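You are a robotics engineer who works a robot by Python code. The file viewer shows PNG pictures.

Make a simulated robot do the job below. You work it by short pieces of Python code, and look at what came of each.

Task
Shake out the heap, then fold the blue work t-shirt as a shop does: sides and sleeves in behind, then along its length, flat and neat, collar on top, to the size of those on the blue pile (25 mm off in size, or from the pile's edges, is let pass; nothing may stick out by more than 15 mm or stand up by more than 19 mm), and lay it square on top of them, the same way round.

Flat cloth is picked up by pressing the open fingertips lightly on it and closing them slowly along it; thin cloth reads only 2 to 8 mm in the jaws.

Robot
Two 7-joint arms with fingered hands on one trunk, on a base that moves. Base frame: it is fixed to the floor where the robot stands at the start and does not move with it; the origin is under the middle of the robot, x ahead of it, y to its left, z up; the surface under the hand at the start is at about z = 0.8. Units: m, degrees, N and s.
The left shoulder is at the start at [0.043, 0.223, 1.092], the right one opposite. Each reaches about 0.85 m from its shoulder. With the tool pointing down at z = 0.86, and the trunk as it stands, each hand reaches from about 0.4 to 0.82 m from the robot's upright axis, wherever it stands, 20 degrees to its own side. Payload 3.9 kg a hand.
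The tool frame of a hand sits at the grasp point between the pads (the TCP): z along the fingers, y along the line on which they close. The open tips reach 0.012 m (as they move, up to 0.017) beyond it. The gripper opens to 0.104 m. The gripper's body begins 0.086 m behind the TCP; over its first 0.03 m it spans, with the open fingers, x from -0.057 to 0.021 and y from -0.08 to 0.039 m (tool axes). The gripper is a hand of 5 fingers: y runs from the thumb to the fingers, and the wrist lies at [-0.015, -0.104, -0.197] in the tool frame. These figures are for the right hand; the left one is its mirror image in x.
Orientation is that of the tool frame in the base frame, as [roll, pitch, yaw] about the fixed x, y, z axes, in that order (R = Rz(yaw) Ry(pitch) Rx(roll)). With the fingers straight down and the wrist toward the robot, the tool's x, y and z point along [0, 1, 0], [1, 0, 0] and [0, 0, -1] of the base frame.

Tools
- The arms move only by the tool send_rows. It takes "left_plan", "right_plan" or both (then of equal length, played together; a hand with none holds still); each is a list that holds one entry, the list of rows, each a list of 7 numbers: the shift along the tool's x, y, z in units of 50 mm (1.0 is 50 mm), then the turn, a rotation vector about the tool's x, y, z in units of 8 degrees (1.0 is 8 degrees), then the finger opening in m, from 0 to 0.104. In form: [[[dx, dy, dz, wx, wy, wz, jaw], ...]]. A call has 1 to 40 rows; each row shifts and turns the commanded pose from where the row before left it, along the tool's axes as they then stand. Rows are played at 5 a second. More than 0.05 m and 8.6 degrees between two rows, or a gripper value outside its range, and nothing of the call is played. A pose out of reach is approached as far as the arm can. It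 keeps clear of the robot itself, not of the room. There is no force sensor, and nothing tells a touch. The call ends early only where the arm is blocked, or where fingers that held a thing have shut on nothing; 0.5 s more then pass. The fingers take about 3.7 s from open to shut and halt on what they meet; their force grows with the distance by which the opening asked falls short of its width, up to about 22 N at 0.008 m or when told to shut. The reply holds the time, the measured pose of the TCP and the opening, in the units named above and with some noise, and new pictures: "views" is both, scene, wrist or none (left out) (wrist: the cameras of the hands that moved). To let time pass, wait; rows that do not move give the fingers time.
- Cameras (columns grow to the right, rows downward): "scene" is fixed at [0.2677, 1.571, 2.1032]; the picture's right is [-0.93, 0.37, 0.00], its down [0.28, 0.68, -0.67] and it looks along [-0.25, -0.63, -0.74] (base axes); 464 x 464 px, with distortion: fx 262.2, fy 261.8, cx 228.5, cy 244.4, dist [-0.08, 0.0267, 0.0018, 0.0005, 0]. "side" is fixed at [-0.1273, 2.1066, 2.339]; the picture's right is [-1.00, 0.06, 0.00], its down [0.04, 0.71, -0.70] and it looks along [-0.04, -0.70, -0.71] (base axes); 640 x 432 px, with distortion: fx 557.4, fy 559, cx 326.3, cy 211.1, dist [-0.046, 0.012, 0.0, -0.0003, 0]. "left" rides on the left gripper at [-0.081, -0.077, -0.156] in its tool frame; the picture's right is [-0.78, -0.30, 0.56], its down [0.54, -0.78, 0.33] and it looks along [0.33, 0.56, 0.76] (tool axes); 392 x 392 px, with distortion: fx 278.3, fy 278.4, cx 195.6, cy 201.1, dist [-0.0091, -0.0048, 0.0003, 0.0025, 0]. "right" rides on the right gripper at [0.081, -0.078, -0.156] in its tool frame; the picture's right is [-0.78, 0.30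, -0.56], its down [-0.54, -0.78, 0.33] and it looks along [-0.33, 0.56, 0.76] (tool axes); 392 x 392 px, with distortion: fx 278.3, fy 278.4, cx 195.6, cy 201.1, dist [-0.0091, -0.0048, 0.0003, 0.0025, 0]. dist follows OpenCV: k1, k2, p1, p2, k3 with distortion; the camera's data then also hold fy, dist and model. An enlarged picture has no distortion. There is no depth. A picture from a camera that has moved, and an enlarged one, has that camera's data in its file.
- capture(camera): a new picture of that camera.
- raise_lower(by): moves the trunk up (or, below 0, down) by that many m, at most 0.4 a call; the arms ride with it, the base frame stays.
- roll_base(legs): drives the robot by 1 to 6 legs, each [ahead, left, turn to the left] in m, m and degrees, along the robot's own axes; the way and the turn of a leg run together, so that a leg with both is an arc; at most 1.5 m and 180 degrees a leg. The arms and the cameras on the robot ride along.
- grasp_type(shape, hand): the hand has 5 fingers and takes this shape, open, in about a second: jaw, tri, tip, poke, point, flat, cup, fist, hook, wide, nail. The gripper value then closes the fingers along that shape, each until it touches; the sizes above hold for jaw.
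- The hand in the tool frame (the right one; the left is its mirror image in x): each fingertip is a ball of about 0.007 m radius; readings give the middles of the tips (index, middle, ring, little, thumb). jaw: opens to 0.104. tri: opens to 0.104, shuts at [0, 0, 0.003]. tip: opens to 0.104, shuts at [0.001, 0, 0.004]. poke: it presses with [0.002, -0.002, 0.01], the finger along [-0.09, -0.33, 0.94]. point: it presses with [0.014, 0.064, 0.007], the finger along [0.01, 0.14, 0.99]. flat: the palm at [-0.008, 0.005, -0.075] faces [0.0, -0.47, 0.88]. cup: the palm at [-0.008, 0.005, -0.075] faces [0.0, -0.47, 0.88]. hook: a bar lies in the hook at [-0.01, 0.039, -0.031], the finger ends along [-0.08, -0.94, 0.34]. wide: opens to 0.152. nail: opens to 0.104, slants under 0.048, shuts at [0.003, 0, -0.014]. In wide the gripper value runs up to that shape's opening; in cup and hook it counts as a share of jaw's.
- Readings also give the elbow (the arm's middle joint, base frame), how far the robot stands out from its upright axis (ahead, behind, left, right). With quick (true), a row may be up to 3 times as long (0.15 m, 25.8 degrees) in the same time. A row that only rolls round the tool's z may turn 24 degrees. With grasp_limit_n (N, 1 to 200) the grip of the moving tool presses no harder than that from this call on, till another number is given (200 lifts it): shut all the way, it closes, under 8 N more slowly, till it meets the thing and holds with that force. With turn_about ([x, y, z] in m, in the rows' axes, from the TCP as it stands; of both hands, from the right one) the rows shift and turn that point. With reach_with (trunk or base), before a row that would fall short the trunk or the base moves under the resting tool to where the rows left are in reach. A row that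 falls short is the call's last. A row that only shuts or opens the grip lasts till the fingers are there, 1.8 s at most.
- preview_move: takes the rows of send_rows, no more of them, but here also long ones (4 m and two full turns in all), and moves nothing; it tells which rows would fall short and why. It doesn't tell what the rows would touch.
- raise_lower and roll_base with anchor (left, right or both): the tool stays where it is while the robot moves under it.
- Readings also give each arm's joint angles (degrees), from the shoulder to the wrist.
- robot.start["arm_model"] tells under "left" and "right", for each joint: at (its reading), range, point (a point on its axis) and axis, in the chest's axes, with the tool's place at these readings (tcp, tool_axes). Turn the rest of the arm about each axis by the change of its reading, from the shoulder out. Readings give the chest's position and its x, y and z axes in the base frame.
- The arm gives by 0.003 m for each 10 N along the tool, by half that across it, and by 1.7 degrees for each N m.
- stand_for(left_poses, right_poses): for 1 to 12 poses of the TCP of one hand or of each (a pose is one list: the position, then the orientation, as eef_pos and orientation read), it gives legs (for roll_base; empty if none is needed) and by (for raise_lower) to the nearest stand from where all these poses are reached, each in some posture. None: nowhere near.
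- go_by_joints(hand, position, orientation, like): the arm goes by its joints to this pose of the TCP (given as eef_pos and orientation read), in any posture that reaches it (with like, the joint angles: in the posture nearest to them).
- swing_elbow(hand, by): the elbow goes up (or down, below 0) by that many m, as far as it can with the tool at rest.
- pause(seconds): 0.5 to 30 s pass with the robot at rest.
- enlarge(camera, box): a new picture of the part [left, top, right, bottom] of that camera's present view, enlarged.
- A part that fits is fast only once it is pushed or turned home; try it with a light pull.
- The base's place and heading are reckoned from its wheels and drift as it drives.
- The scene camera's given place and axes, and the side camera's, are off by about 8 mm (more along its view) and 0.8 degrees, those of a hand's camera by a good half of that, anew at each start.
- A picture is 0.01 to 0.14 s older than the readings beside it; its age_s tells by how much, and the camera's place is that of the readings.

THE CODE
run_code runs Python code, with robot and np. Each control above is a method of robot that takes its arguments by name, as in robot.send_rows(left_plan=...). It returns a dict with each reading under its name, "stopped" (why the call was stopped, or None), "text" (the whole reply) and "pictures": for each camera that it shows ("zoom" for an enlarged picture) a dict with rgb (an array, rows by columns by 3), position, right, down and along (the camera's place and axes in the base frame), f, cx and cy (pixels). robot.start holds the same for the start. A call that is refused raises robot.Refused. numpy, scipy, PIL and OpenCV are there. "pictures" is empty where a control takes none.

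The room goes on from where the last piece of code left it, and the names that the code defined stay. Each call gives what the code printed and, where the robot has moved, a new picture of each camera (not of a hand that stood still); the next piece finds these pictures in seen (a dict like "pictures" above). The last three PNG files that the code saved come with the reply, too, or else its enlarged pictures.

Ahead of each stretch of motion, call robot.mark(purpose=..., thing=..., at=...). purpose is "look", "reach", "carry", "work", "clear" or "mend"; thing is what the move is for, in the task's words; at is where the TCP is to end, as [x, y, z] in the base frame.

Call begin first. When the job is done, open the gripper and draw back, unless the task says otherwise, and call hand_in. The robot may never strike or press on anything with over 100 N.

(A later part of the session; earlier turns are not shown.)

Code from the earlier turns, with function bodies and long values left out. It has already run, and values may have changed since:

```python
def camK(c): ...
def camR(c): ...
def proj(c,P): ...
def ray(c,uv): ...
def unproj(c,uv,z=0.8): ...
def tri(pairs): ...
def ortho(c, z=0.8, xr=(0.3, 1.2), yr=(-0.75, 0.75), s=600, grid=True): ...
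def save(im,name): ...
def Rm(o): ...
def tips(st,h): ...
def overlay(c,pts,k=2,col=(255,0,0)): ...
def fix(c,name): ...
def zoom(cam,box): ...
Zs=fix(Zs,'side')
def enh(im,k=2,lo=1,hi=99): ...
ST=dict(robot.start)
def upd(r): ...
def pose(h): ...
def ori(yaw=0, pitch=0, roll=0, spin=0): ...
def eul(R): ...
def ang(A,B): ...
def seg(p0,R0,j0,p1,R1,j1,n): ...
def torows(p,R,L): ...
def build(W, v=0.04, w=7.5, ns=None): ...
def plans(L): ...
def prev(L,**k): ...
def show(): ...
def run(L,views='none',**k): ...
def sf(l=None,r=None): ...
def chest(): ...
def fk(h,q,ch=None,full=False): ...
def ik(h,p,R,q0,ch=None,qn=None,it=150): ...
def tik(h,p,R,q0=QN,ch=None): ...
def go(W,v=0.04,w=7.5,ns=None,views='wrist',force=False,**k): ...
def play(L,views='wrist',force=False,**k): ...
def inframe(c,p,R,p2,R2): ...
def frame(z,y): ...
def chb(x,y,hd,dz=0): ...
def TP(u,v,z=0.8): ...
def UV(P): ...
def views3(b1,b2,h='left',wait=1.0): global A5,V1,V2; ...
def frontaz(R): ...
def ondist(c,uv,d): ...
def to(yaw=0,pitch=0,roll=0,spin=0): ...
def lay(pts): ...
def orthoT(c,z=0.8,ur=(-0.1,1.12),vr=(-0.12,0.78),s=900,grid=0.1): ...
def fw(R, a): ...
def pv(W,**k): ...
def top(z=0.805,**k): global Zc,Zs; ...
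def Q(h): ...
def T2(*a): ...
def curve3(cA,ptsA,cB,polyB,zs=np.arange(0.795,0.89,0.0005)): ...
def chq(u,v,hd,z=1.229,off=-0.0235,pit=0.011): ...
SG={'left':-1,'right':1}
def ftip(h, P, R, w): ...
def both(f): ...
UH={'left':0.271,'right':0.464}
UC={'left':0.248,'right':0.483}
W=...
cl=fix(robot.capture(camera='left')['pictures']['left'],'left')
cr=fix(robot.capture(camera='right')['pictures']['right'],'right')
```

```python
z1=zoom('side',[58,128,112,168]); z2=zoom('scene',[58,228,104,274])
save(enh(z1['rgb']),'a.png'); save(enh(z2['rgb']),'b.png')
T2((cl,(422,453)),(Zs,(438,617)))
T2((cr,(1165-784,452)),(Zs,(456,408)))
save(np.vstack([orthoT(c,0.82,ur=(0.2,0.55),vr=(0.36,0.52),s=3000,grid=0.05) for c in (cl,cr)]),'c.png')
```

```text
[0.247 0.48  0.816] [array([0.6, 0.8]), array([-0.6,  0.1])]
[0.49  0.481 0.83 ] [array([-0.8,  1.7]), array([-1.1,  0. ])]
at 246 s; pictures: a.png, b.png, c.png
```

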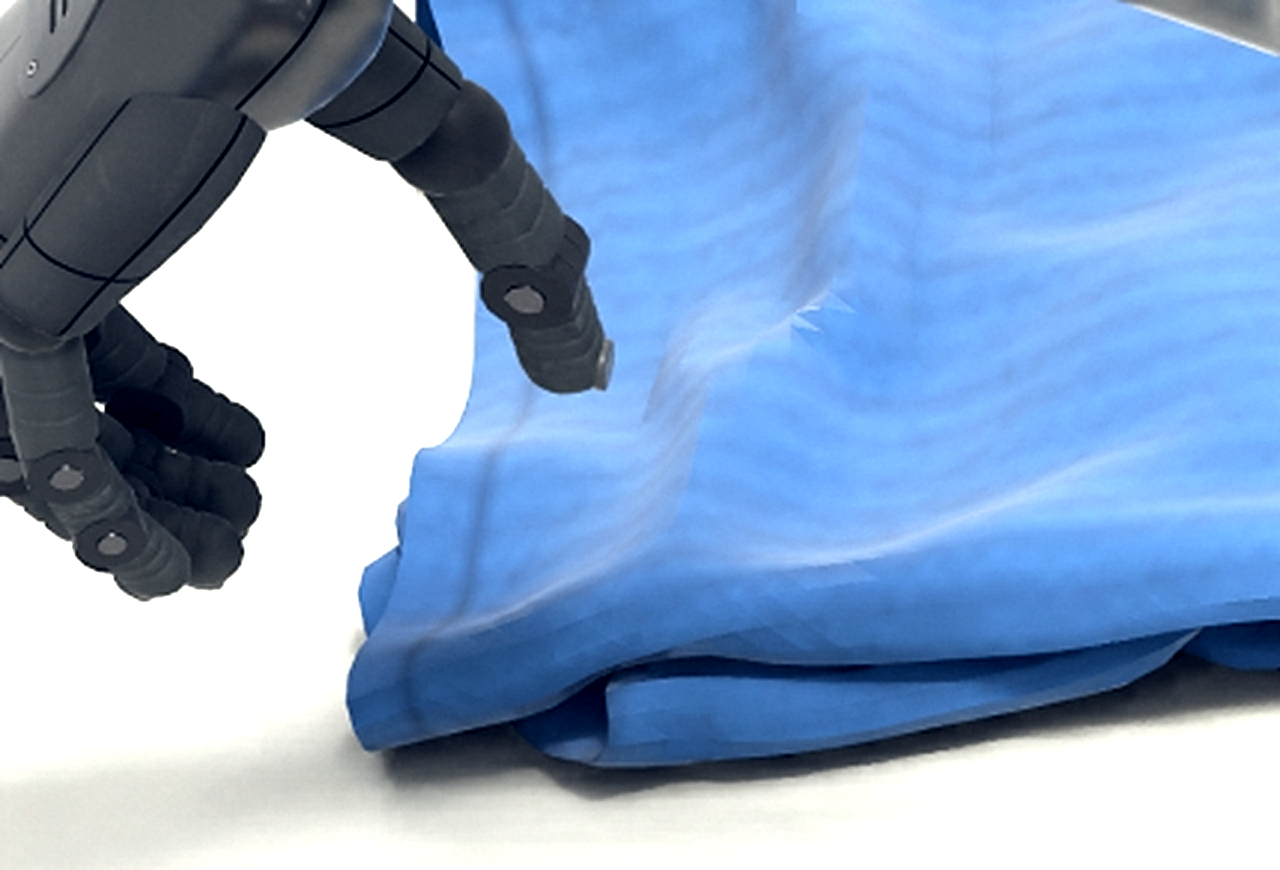

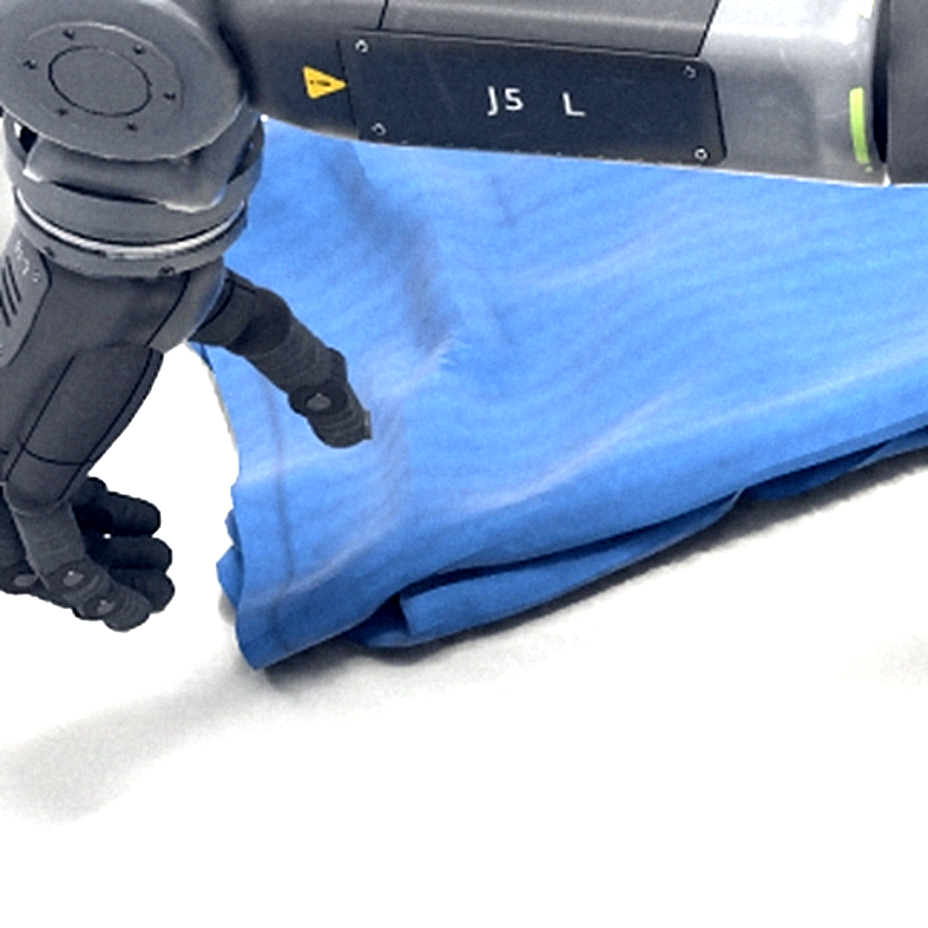

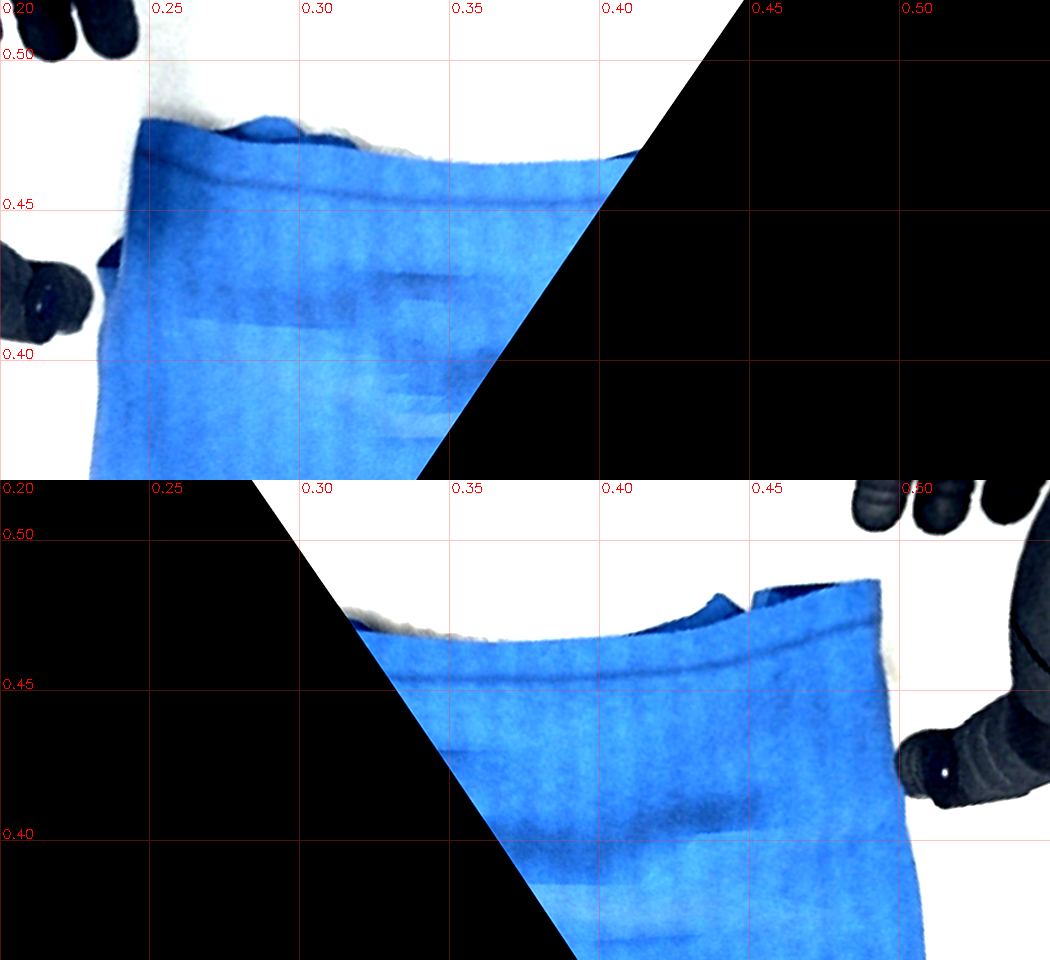

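```python
UC={'left':0.253,'right':0.480}
def Rc(h,p): return to(0,p,4*SG[h])
W=both(lambda h:[ftip(h,TP(UC[h],0.495,0.85),Rc(h,-18),0.048),ftip(h,TP(UC[h],0.494,0.819),Rc(h,-20),0.046),ftip(h,TP(UC[h],0.464,0.819),Rc(h,-23),0.04)])
robot.mark(purpose='work',thing='blue work t-shirt: hem flush with the shoulders',at=W['right'][2][0].tolist())
r=go(W,v=[0.025,0.02,0.008],views='none')
for h in SG: print(h,UV(tips(ST,h)).round(3))
z1=zoom('side',[58,128,112,168]); save(enh(z1['rgb']),'a.png')
zl=zoom('left',[130,140,330,340]); zr=zoom('right',[62,140,262,340]); save(np.hstack([enh(zl['rgb']),enh(zr['rgb'])]),'c.png')
```

```text
left [0.8159, 0.2394, 0.8332] [-156.9, 3.9, 100.3] w 0.0347 elb [0.488, 0.298, 1.0739] q [59.5, 2.5, -35.2, 36.7, 29.9, -75.3, 19.1]
right [0.8548, 0.0188, 0.8332] [-157.0, -4.0, 100.1] w 0.0325 elb [0.568, -0.15, 1.077] q [60.3, 3.1, -38.2, 36.2, 32.9, -74.4, 19.0]
t 247.7 base [0.2268, 0.023, 9.9] chest [0.2057, 0.0192, 1.2289] [0.9852, 0.1707, -0.0125] trunk [-0.343, 0.048] stopped None
left [[0.261 0.461 0.82 ]
 [0.244 0.464 0.819]
 [0.227 0.461 0.823]
 [0.212 0.467 0.832]
 [0.254 0.423 0.839]]
right [[0.472 0.46  0.823]
 [0.488 0.462 0.821]
 [0.505 0.459 0.823]
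 [0.521 0.467 0.834]
 [0.479 0.424 0.839]]
at 248 s; pictures: scene, right, left, side, a.png, c.png
```

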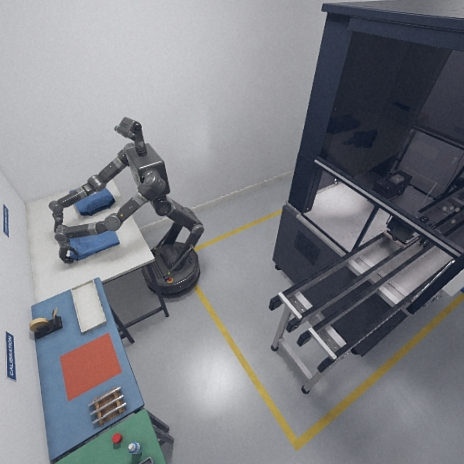

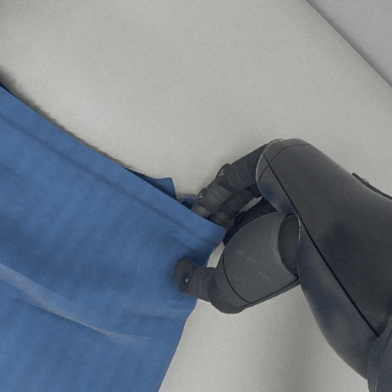

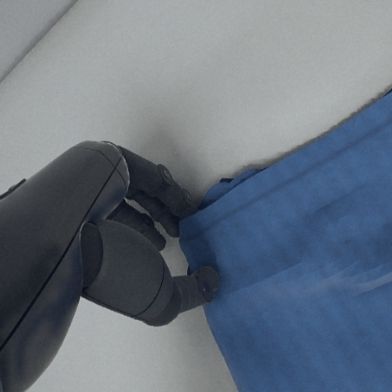

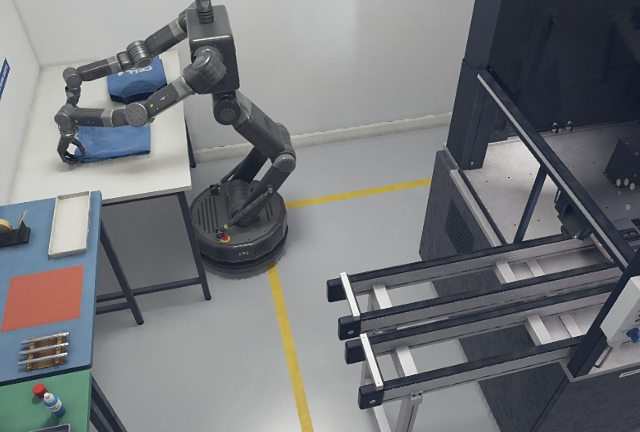

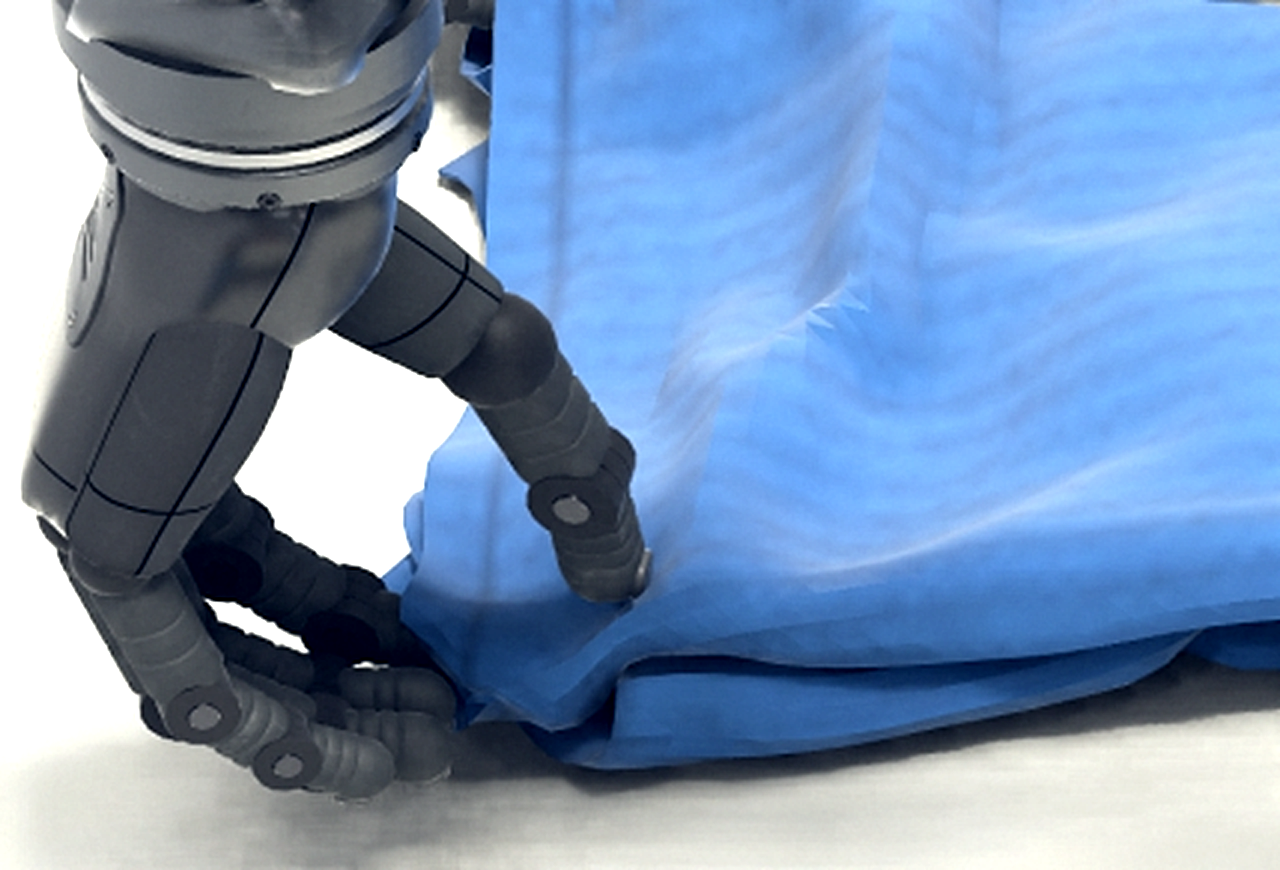

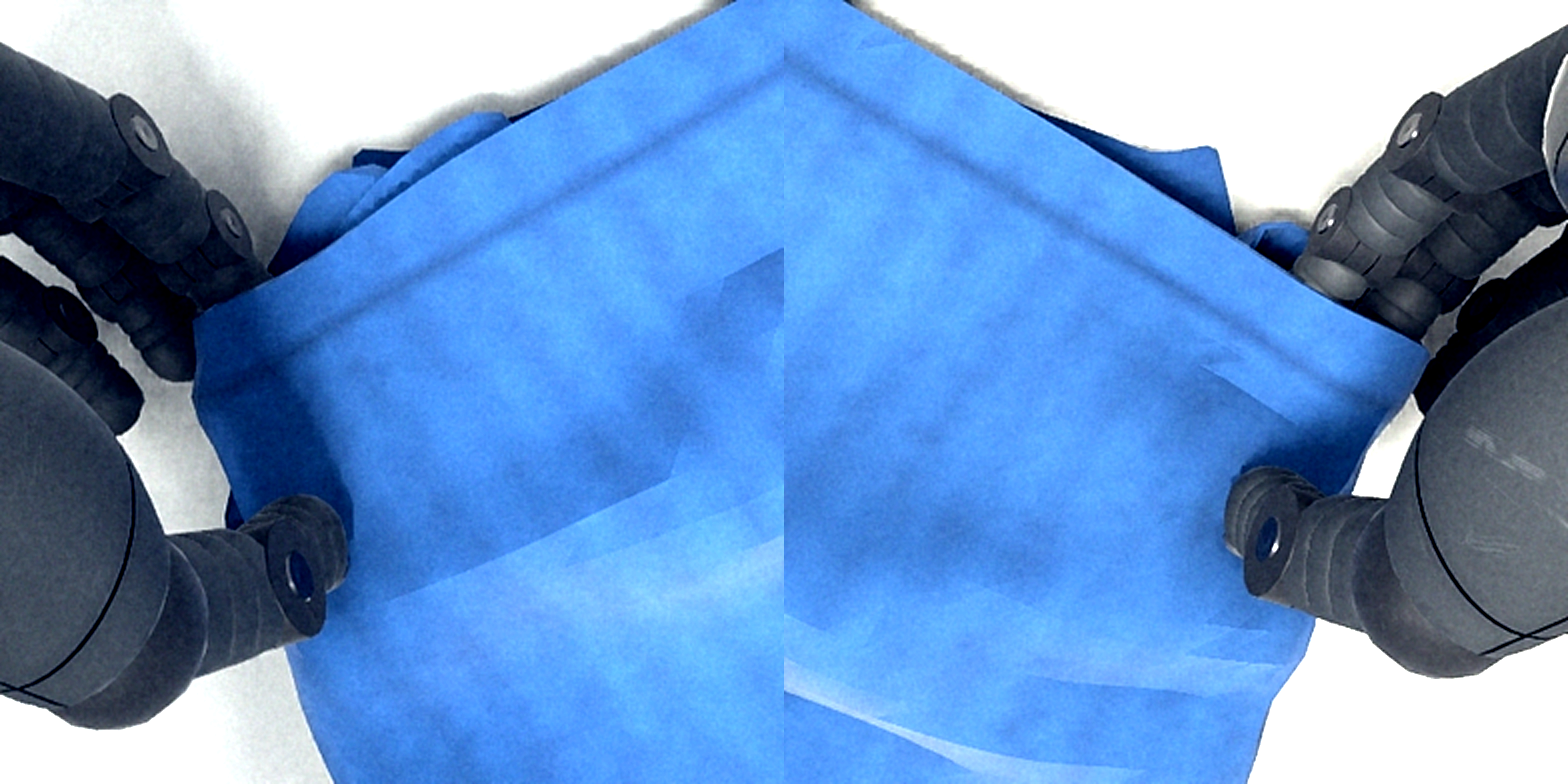

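```python
def thumb(h,P,R,w): return (np.array(P)-R@np.array([0,-(w/2+0.008),0.003]),R,w)
UC={'left':0.254,'right':0.479}
W=both(lambda h:[ftip(h,TP(UC[h],0.461,0.829),Rc(h,-25),0.018),ftip(h,TP(UC[h],0.456,0.835),Rc(h,-25),0.0),None,(TP(UC[h],0.425,0.852),Rc(h,-5),0)])
robot.mark(purpose='mend',thing='blue work t-shirt: hem flush with the shoulders',at=W['right'][3][0].tolist())
r=go(W,v=0.015,ns=[3,4,1,3],views='none')
for h in SG: print(h,UV(tips(ST,h)).round(3))
z1=zoom('side',[58,128,112,168]); save(enh(z1['rgb']),'a.png')
cl=fix(robot.capture(camera='left')['pictures']['left'],'left'); cr=fix(robot.capture(camera='right')['pictures']['right'],'right')
zl=zoom('left',[130,140,330,340]); zr=zoom('right',[62,140,262,340]); save(np.hstack([enh(zl['rgb']),enh(zr['rgb'])]),'c.png')
```

```text
left [0.798, 0.2369, 0.8524] [-175.2, 3.9, 99.8] w 0.0043 elb [0.423, 0.349, 1.009] q [44.3, 13.5, -38.2, 73.0, 21.2, -72.9, 33.0]
right [0.8377, 0.0151, 0.8524] [-175.4, -4.0, 100.4] w 0.0078 elb [0.529, -0.228, 1.019] q [46.6, 15.8, -43.5, 72.6, 24.9, -71.1, 35.7]
t 252.0 base [0.2268, 0.023, 9.9] chest [0.204, 0.0189, 1.2297] [0.9853, 0.1707, -0.0108] trunk [-0.343, 0.048] stopped None
left [[0.261 0.433 0.849]
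 [0.243 0.43  0.848]
 [0.227 0.429 0.85 ]
 [0.21  0.432 0.861]
 [0.254 0.424 0.852]]
right [[0.473 0.433 0.849]
 [0.489 0.434 0.849]
 [0.507 0.432 0.85 ]
 [0.523 0.433 0.86 ]
 [0.478 0.425 0.854]]
at 253 s; pictures: scene, right, left, side, a.png, c.png
```

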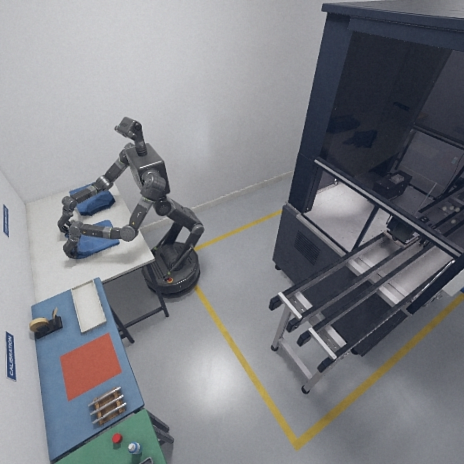

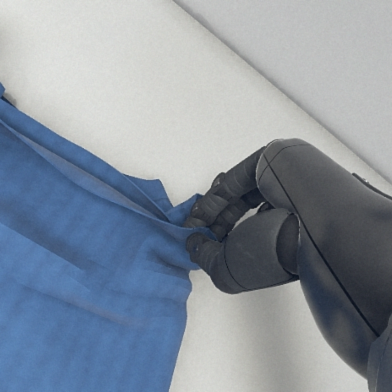

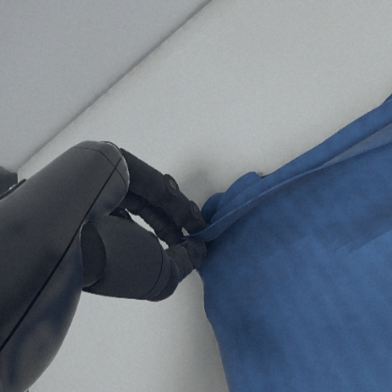

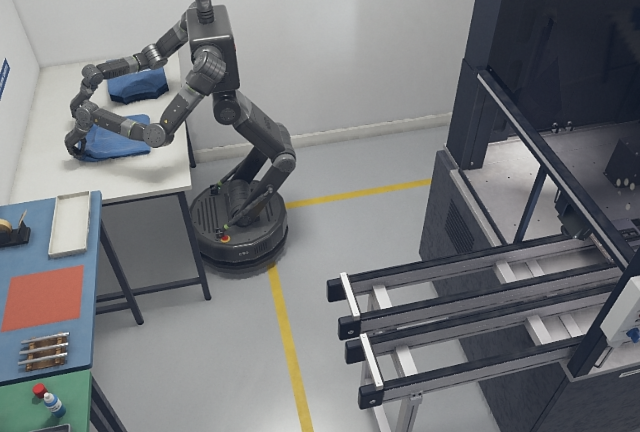

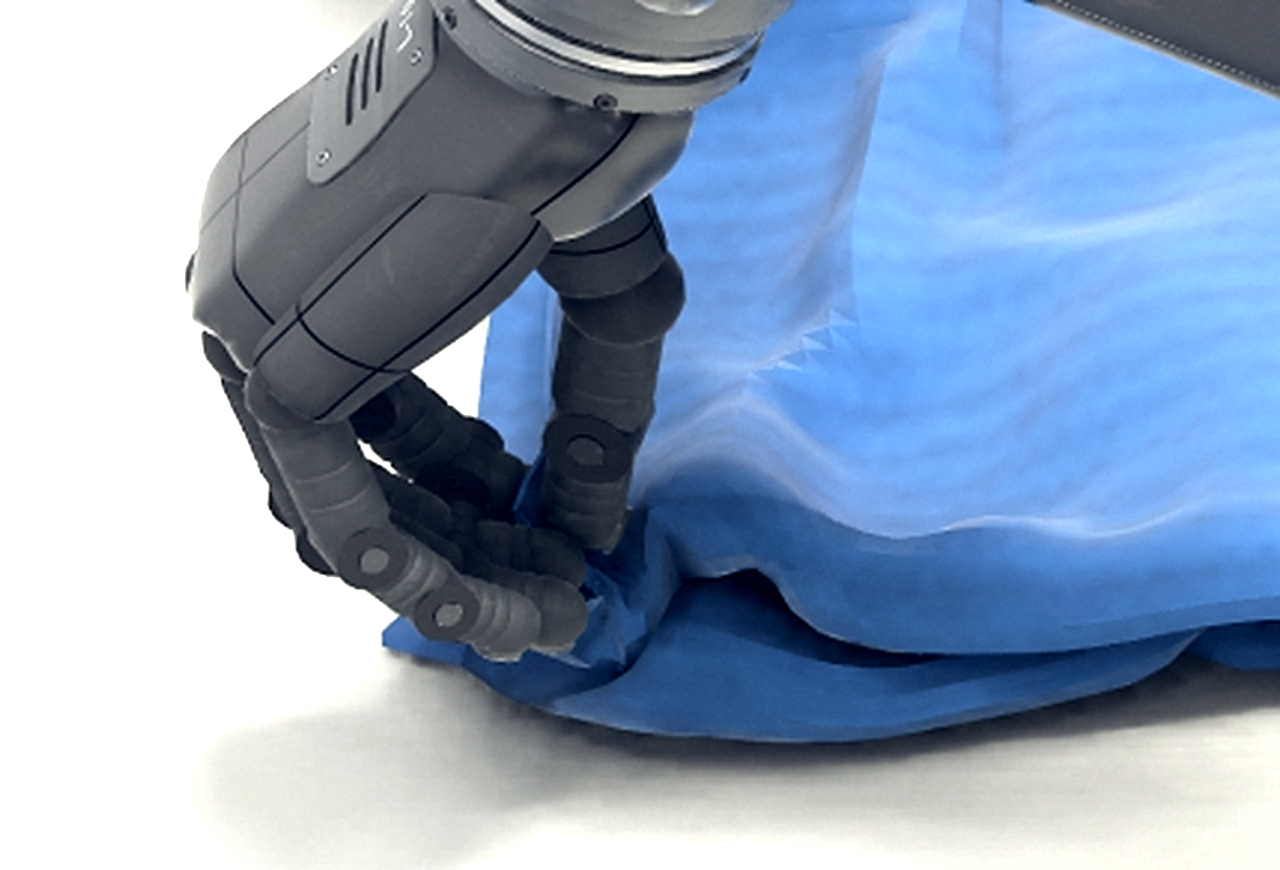

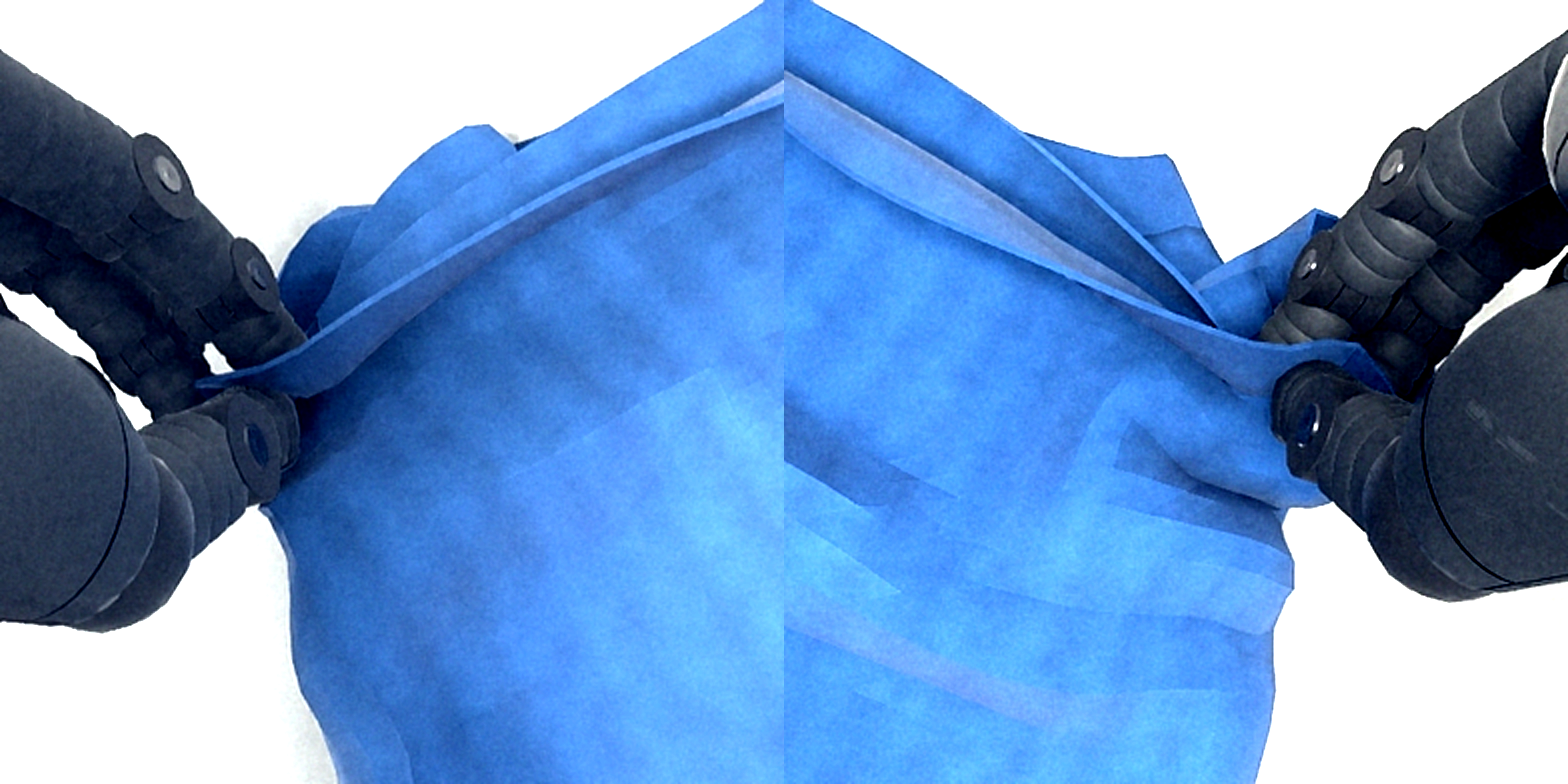

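```python
VT={'left':0.410,'right':0.416}
W=both(lambda h:[thumb(h,TP(UC[h],VT[h]+0.002,0.838),Rc(h,8),0),thumb(h,TP(UC[h],VT[h],0.8205),Rc(h,14),0),thumb(h,TP(UC[h],VT[h],0.820),Rc(h,12),0.03),thumb(h,TP(UC[h],VT[h],0.820),Rc(h,4),0.064)])
robot.mark(purpose='reach',thing='blue work t-shirt: shoulder corners with the hem',at=W['right'][3][0].tolist())
r=go(W,v=0.015,ns=[2,2,4,4],views='none')
for h in SG: print(h,UV(tips(ST,h)).round(3))
z1=zoom('side',[58,128,112,168]); save(enh(z1['rgb']),'a.png')
cl=fix(robot.capture(camera='left')['pictures']['left'],'left'); cr=fix(robot.capture(camera='right')['pictures']['right'],'right')
zl=zoom('left',[130,140,330,340]); zr=zoom('right',[62,140,262,340]); save(np.hstack([enh(zl['rgb']),enh(zr['rgb'])]),'c.png')
```

```text
left [0.8236, 0.2416, 0.8256] [176.3, 4.4, 100.4] w 0.0687 elb [0.413, 0.342, 0.997] q [41.5, 12.7, -38.9, 69.2, 14.0, -60.0, 36.2]
right [0.8688, 0.0209, 0.8255] [176.4, -4.1, 100.1] w 0.0699 elb [0.5219, -0.22, 1.01] q [44.8, 14.1, -44.2, 66.6, 17.6, -58.1, 38.2]
t 256.0 base [0.2269, 0.023, 9.9] chest [0.2049, 0.0191, 1.2296] [0.9852, 0.1708, -0.0116] trunk [-0.343, 0.048] stopped None
left [[0.26  0.488 0.824]
 [0.242 0.489 0.823]
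 [0.225 0.489 0.826]
 [0.21  0.49  0.837]
 [0.254 0.402 0.82 ]]
right [[0.473 0.495 0.824]
 [0.49  0.494 0.823]
 [0.507 0.495 0.826]
 [0.522 0.494 0.837]
 [0.478 0.407 0.821]]
at 257 s; pictures: scene, right, left, side, a.png, c.png
```

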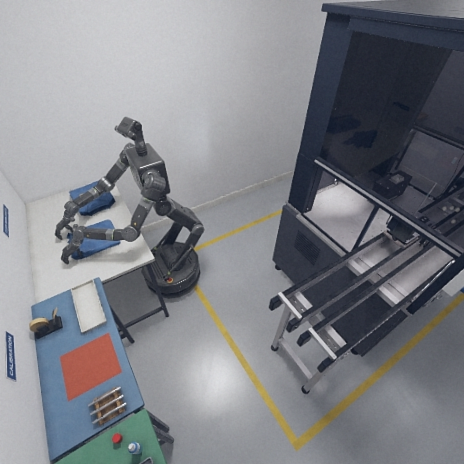

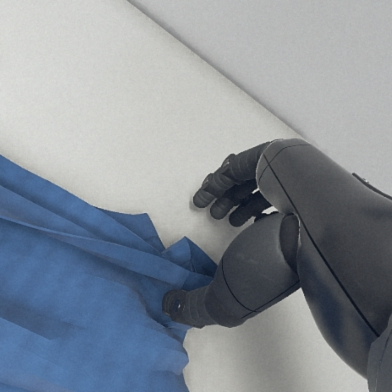

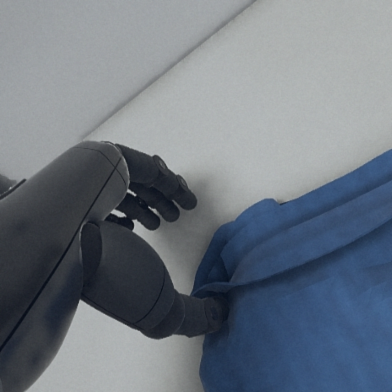

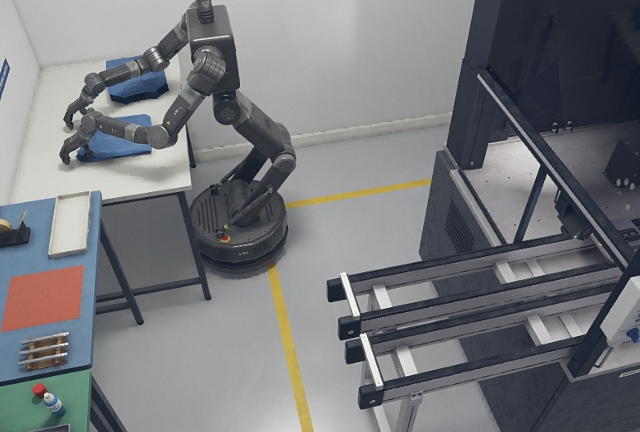

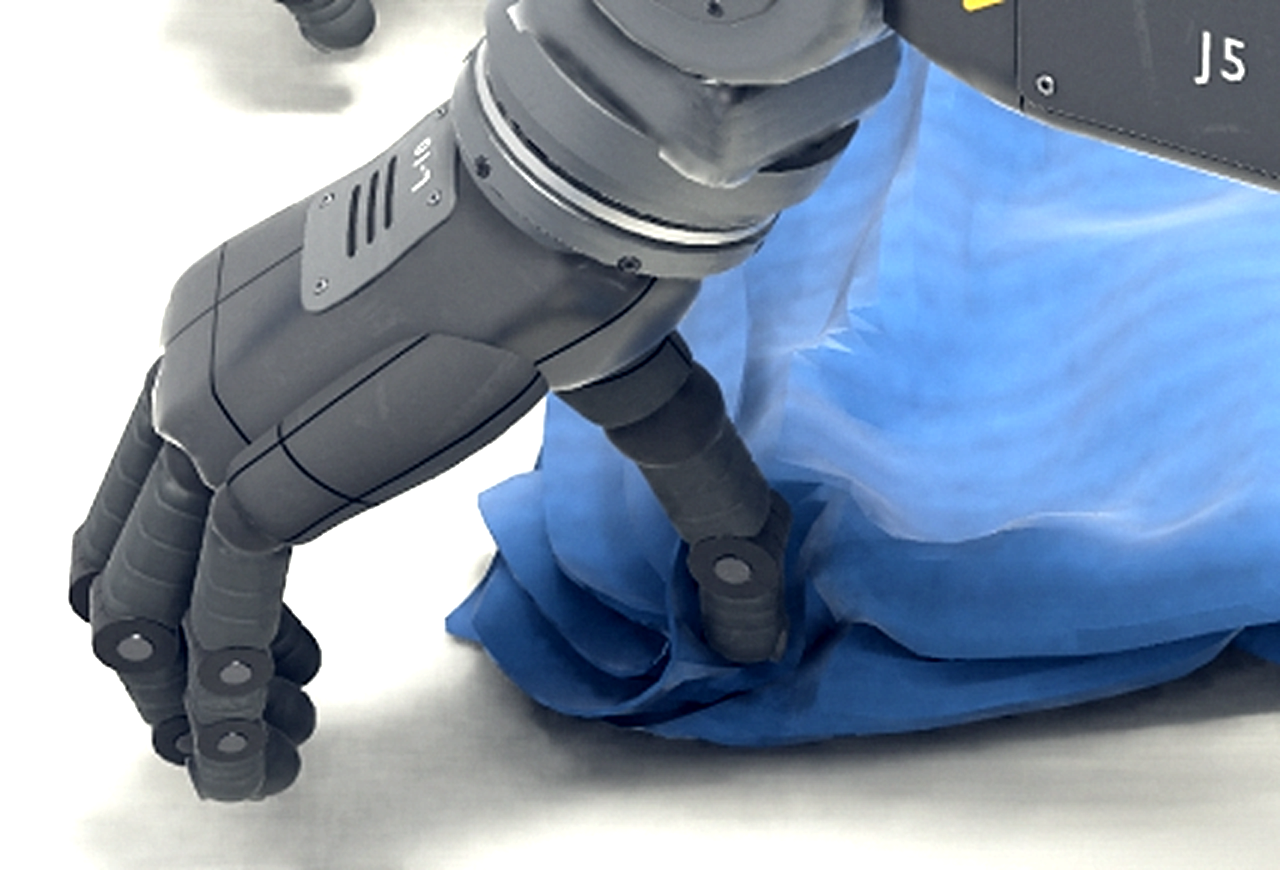

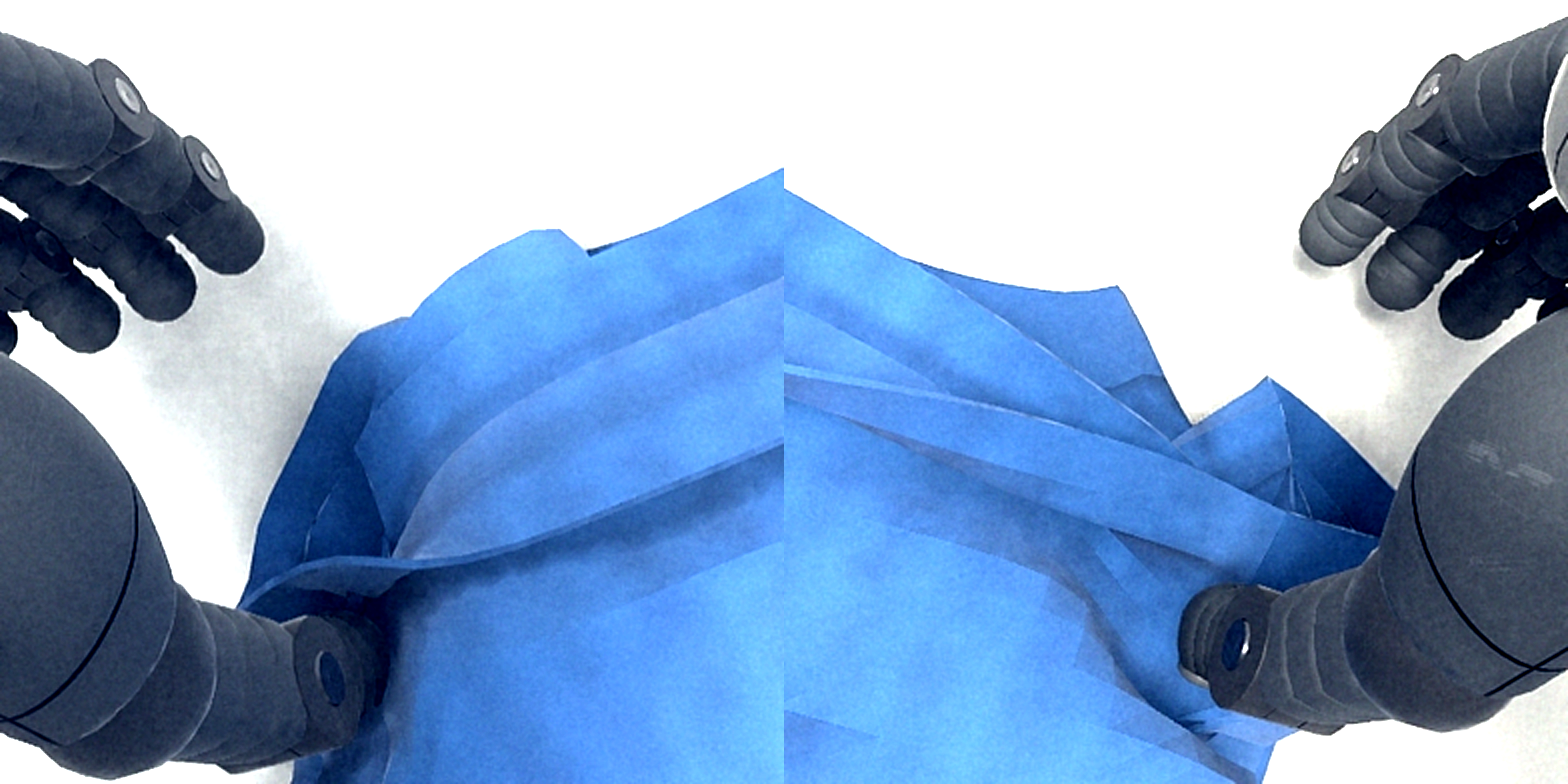

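```python
VT={'left':0.406,'right':0.411}
W=both(lambda h:[thumb(h,TP(UC[h],VT[h],0.820),Rc(h,-6.8),0.066),thumb(h,TP(UC[h],VT[h],0.820),Rc(h,-9.6),0.047),thumb(h,TP(UC[h],VT[h]+0.001,0.820),Rc(h,-14.5),0.027),thumb(h,TP(UC[h],VT[h]+0.003,0.8205),Rc(h,-20),0.013),thumb(h,TP(UC[h],VT[h]+0.008,0.821),Rc(h,-20),0.0),None,(TP(UC[h],0.418,0.865),Rc(h,-14),0)])
robot.mark(purpose='reach',thing='blue work t-shirt: shoulder corners with the hem',at=W['right'][4][0].tolist())
r=go(W,v=0.015,ns=[2,4,4,3,2,2,3],views='none')
for h in SG: print(h,UV(tips(ST,h)).round(3))
z1=zoom('side',[58,118,122,168]); save(enh(z1['rgb']),'a.png')
cl=fix(robot.capture(camera='left')['pictures']['left'],'left'); cr=fix(robot.capture(camera='right')['pictures']['right'],'right')
zl=zoom('left',[130,140,330,340]); zr=zoom('right',[62,140,262,340]); save(np.hstack([enh(zl['rgb']),enh(zr['rgb'])]),'c.png')
```

```text
left [0.7916, 0.2366, 0.8647] [-166.2, 3.6, 100.2] w 0.0066 elb [0.445, 0.343, 1.03] q [49.8, 11.8, -38.2, 67.0, 27.5, -80.8, 30.1]
right [0.8317, 0.0139, 0.8653] [-166.0, -3.9, 100.2] w 0.0025 elb [0.546, -0.211, 1.038] q [51.6, 13.1, -41.8, 66.2, 31.1, -79.4, 31.1]
t 261.5 base [0.2268, 0.023, 9.9] chest [0.2049, 0.0192, 1.2292] [0.9852, 0.1708, -0.0118] trunk [-0.343, 0.048] stopped None
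left [[0.259 0.429 0.858]
 [0.242 0.426 0.858]
 [0.224 0.423 0.861]
 [0.209 0.428 0.872]
 [0.255 0.419 0.866]]
right [[0.473 0.423 0.86 ]
 [0.489 0.424 0.859]
 [0.507 0.419 0.863]
 [0.523 0.424 0.873]
 [0.479 0.407 0.865]]
at 262 s; pictures: scene, right, left, side, a.png, c.png
```

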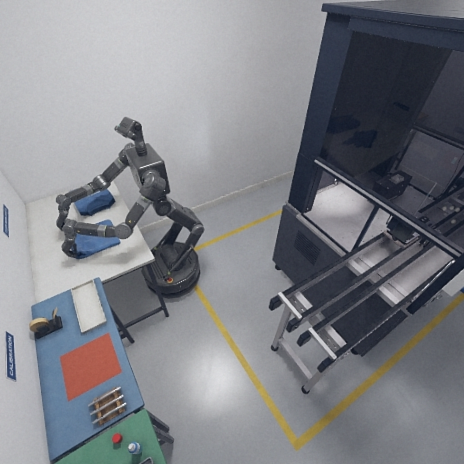

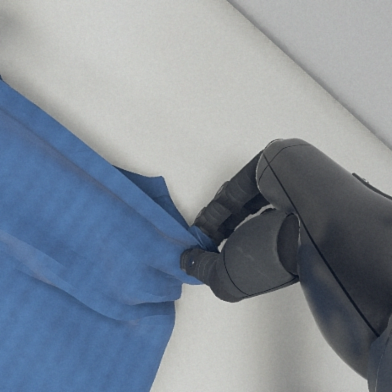

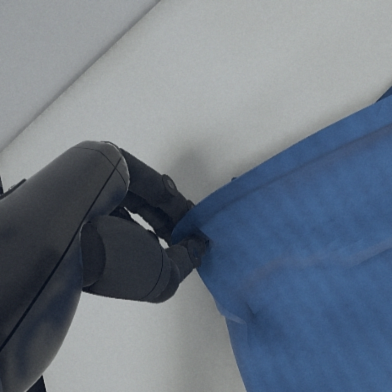

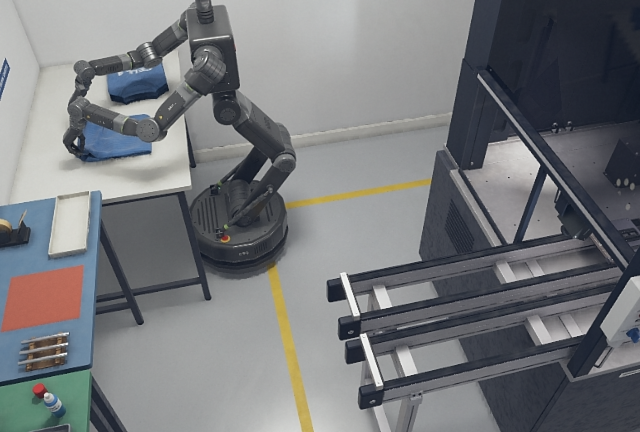

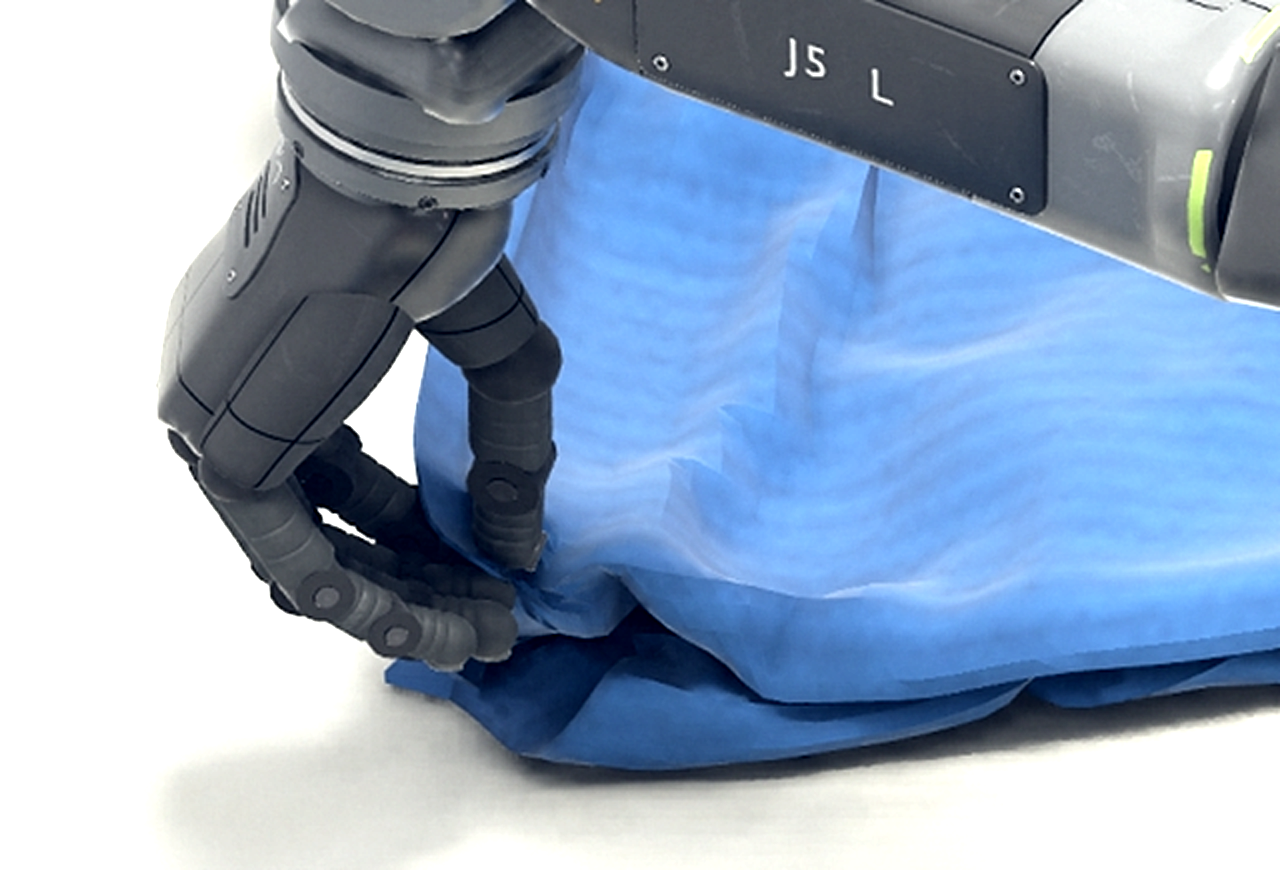

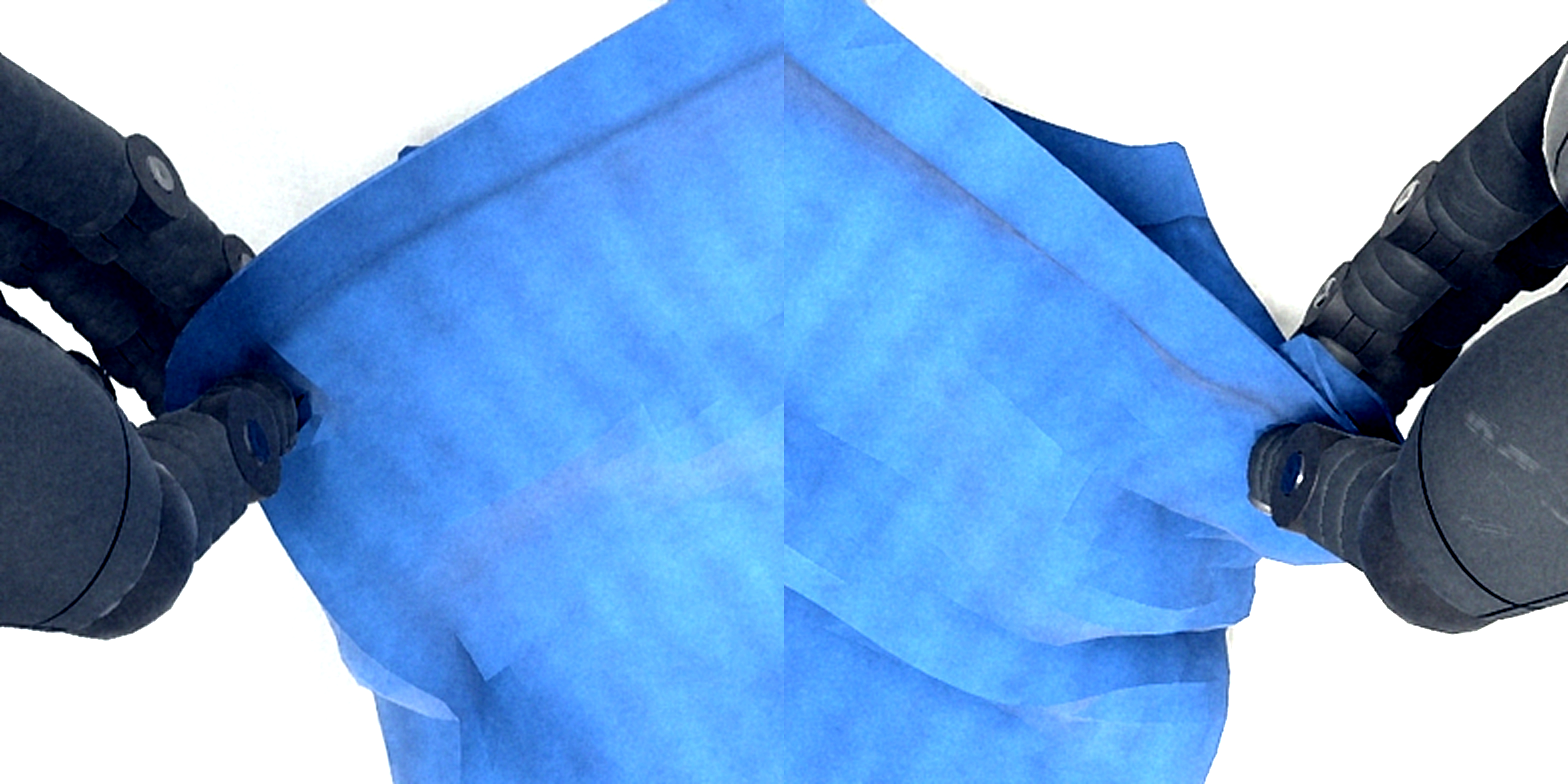

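```python
save(np.hstack([enh(cl['rgb']),enh(cr['rgb'])]),'c.png')
z1=zoom('side',[62,100,122,160]); save(enh(z1['rgb']),'a.png')
z2=zoom('scene',[58,208,108,262]); save(enh(z2['rgb']),'b.png')
P=TP(0.441,0.484,0.804); print((proj(zr,P)*2).round(),(proj(zl,TP(0.288,0.482,0.804))*2).round())
```

```text
[[407. 110.]] [[371. 124.]]
at 262 s; pictures: c.png, a.png, b.png
```

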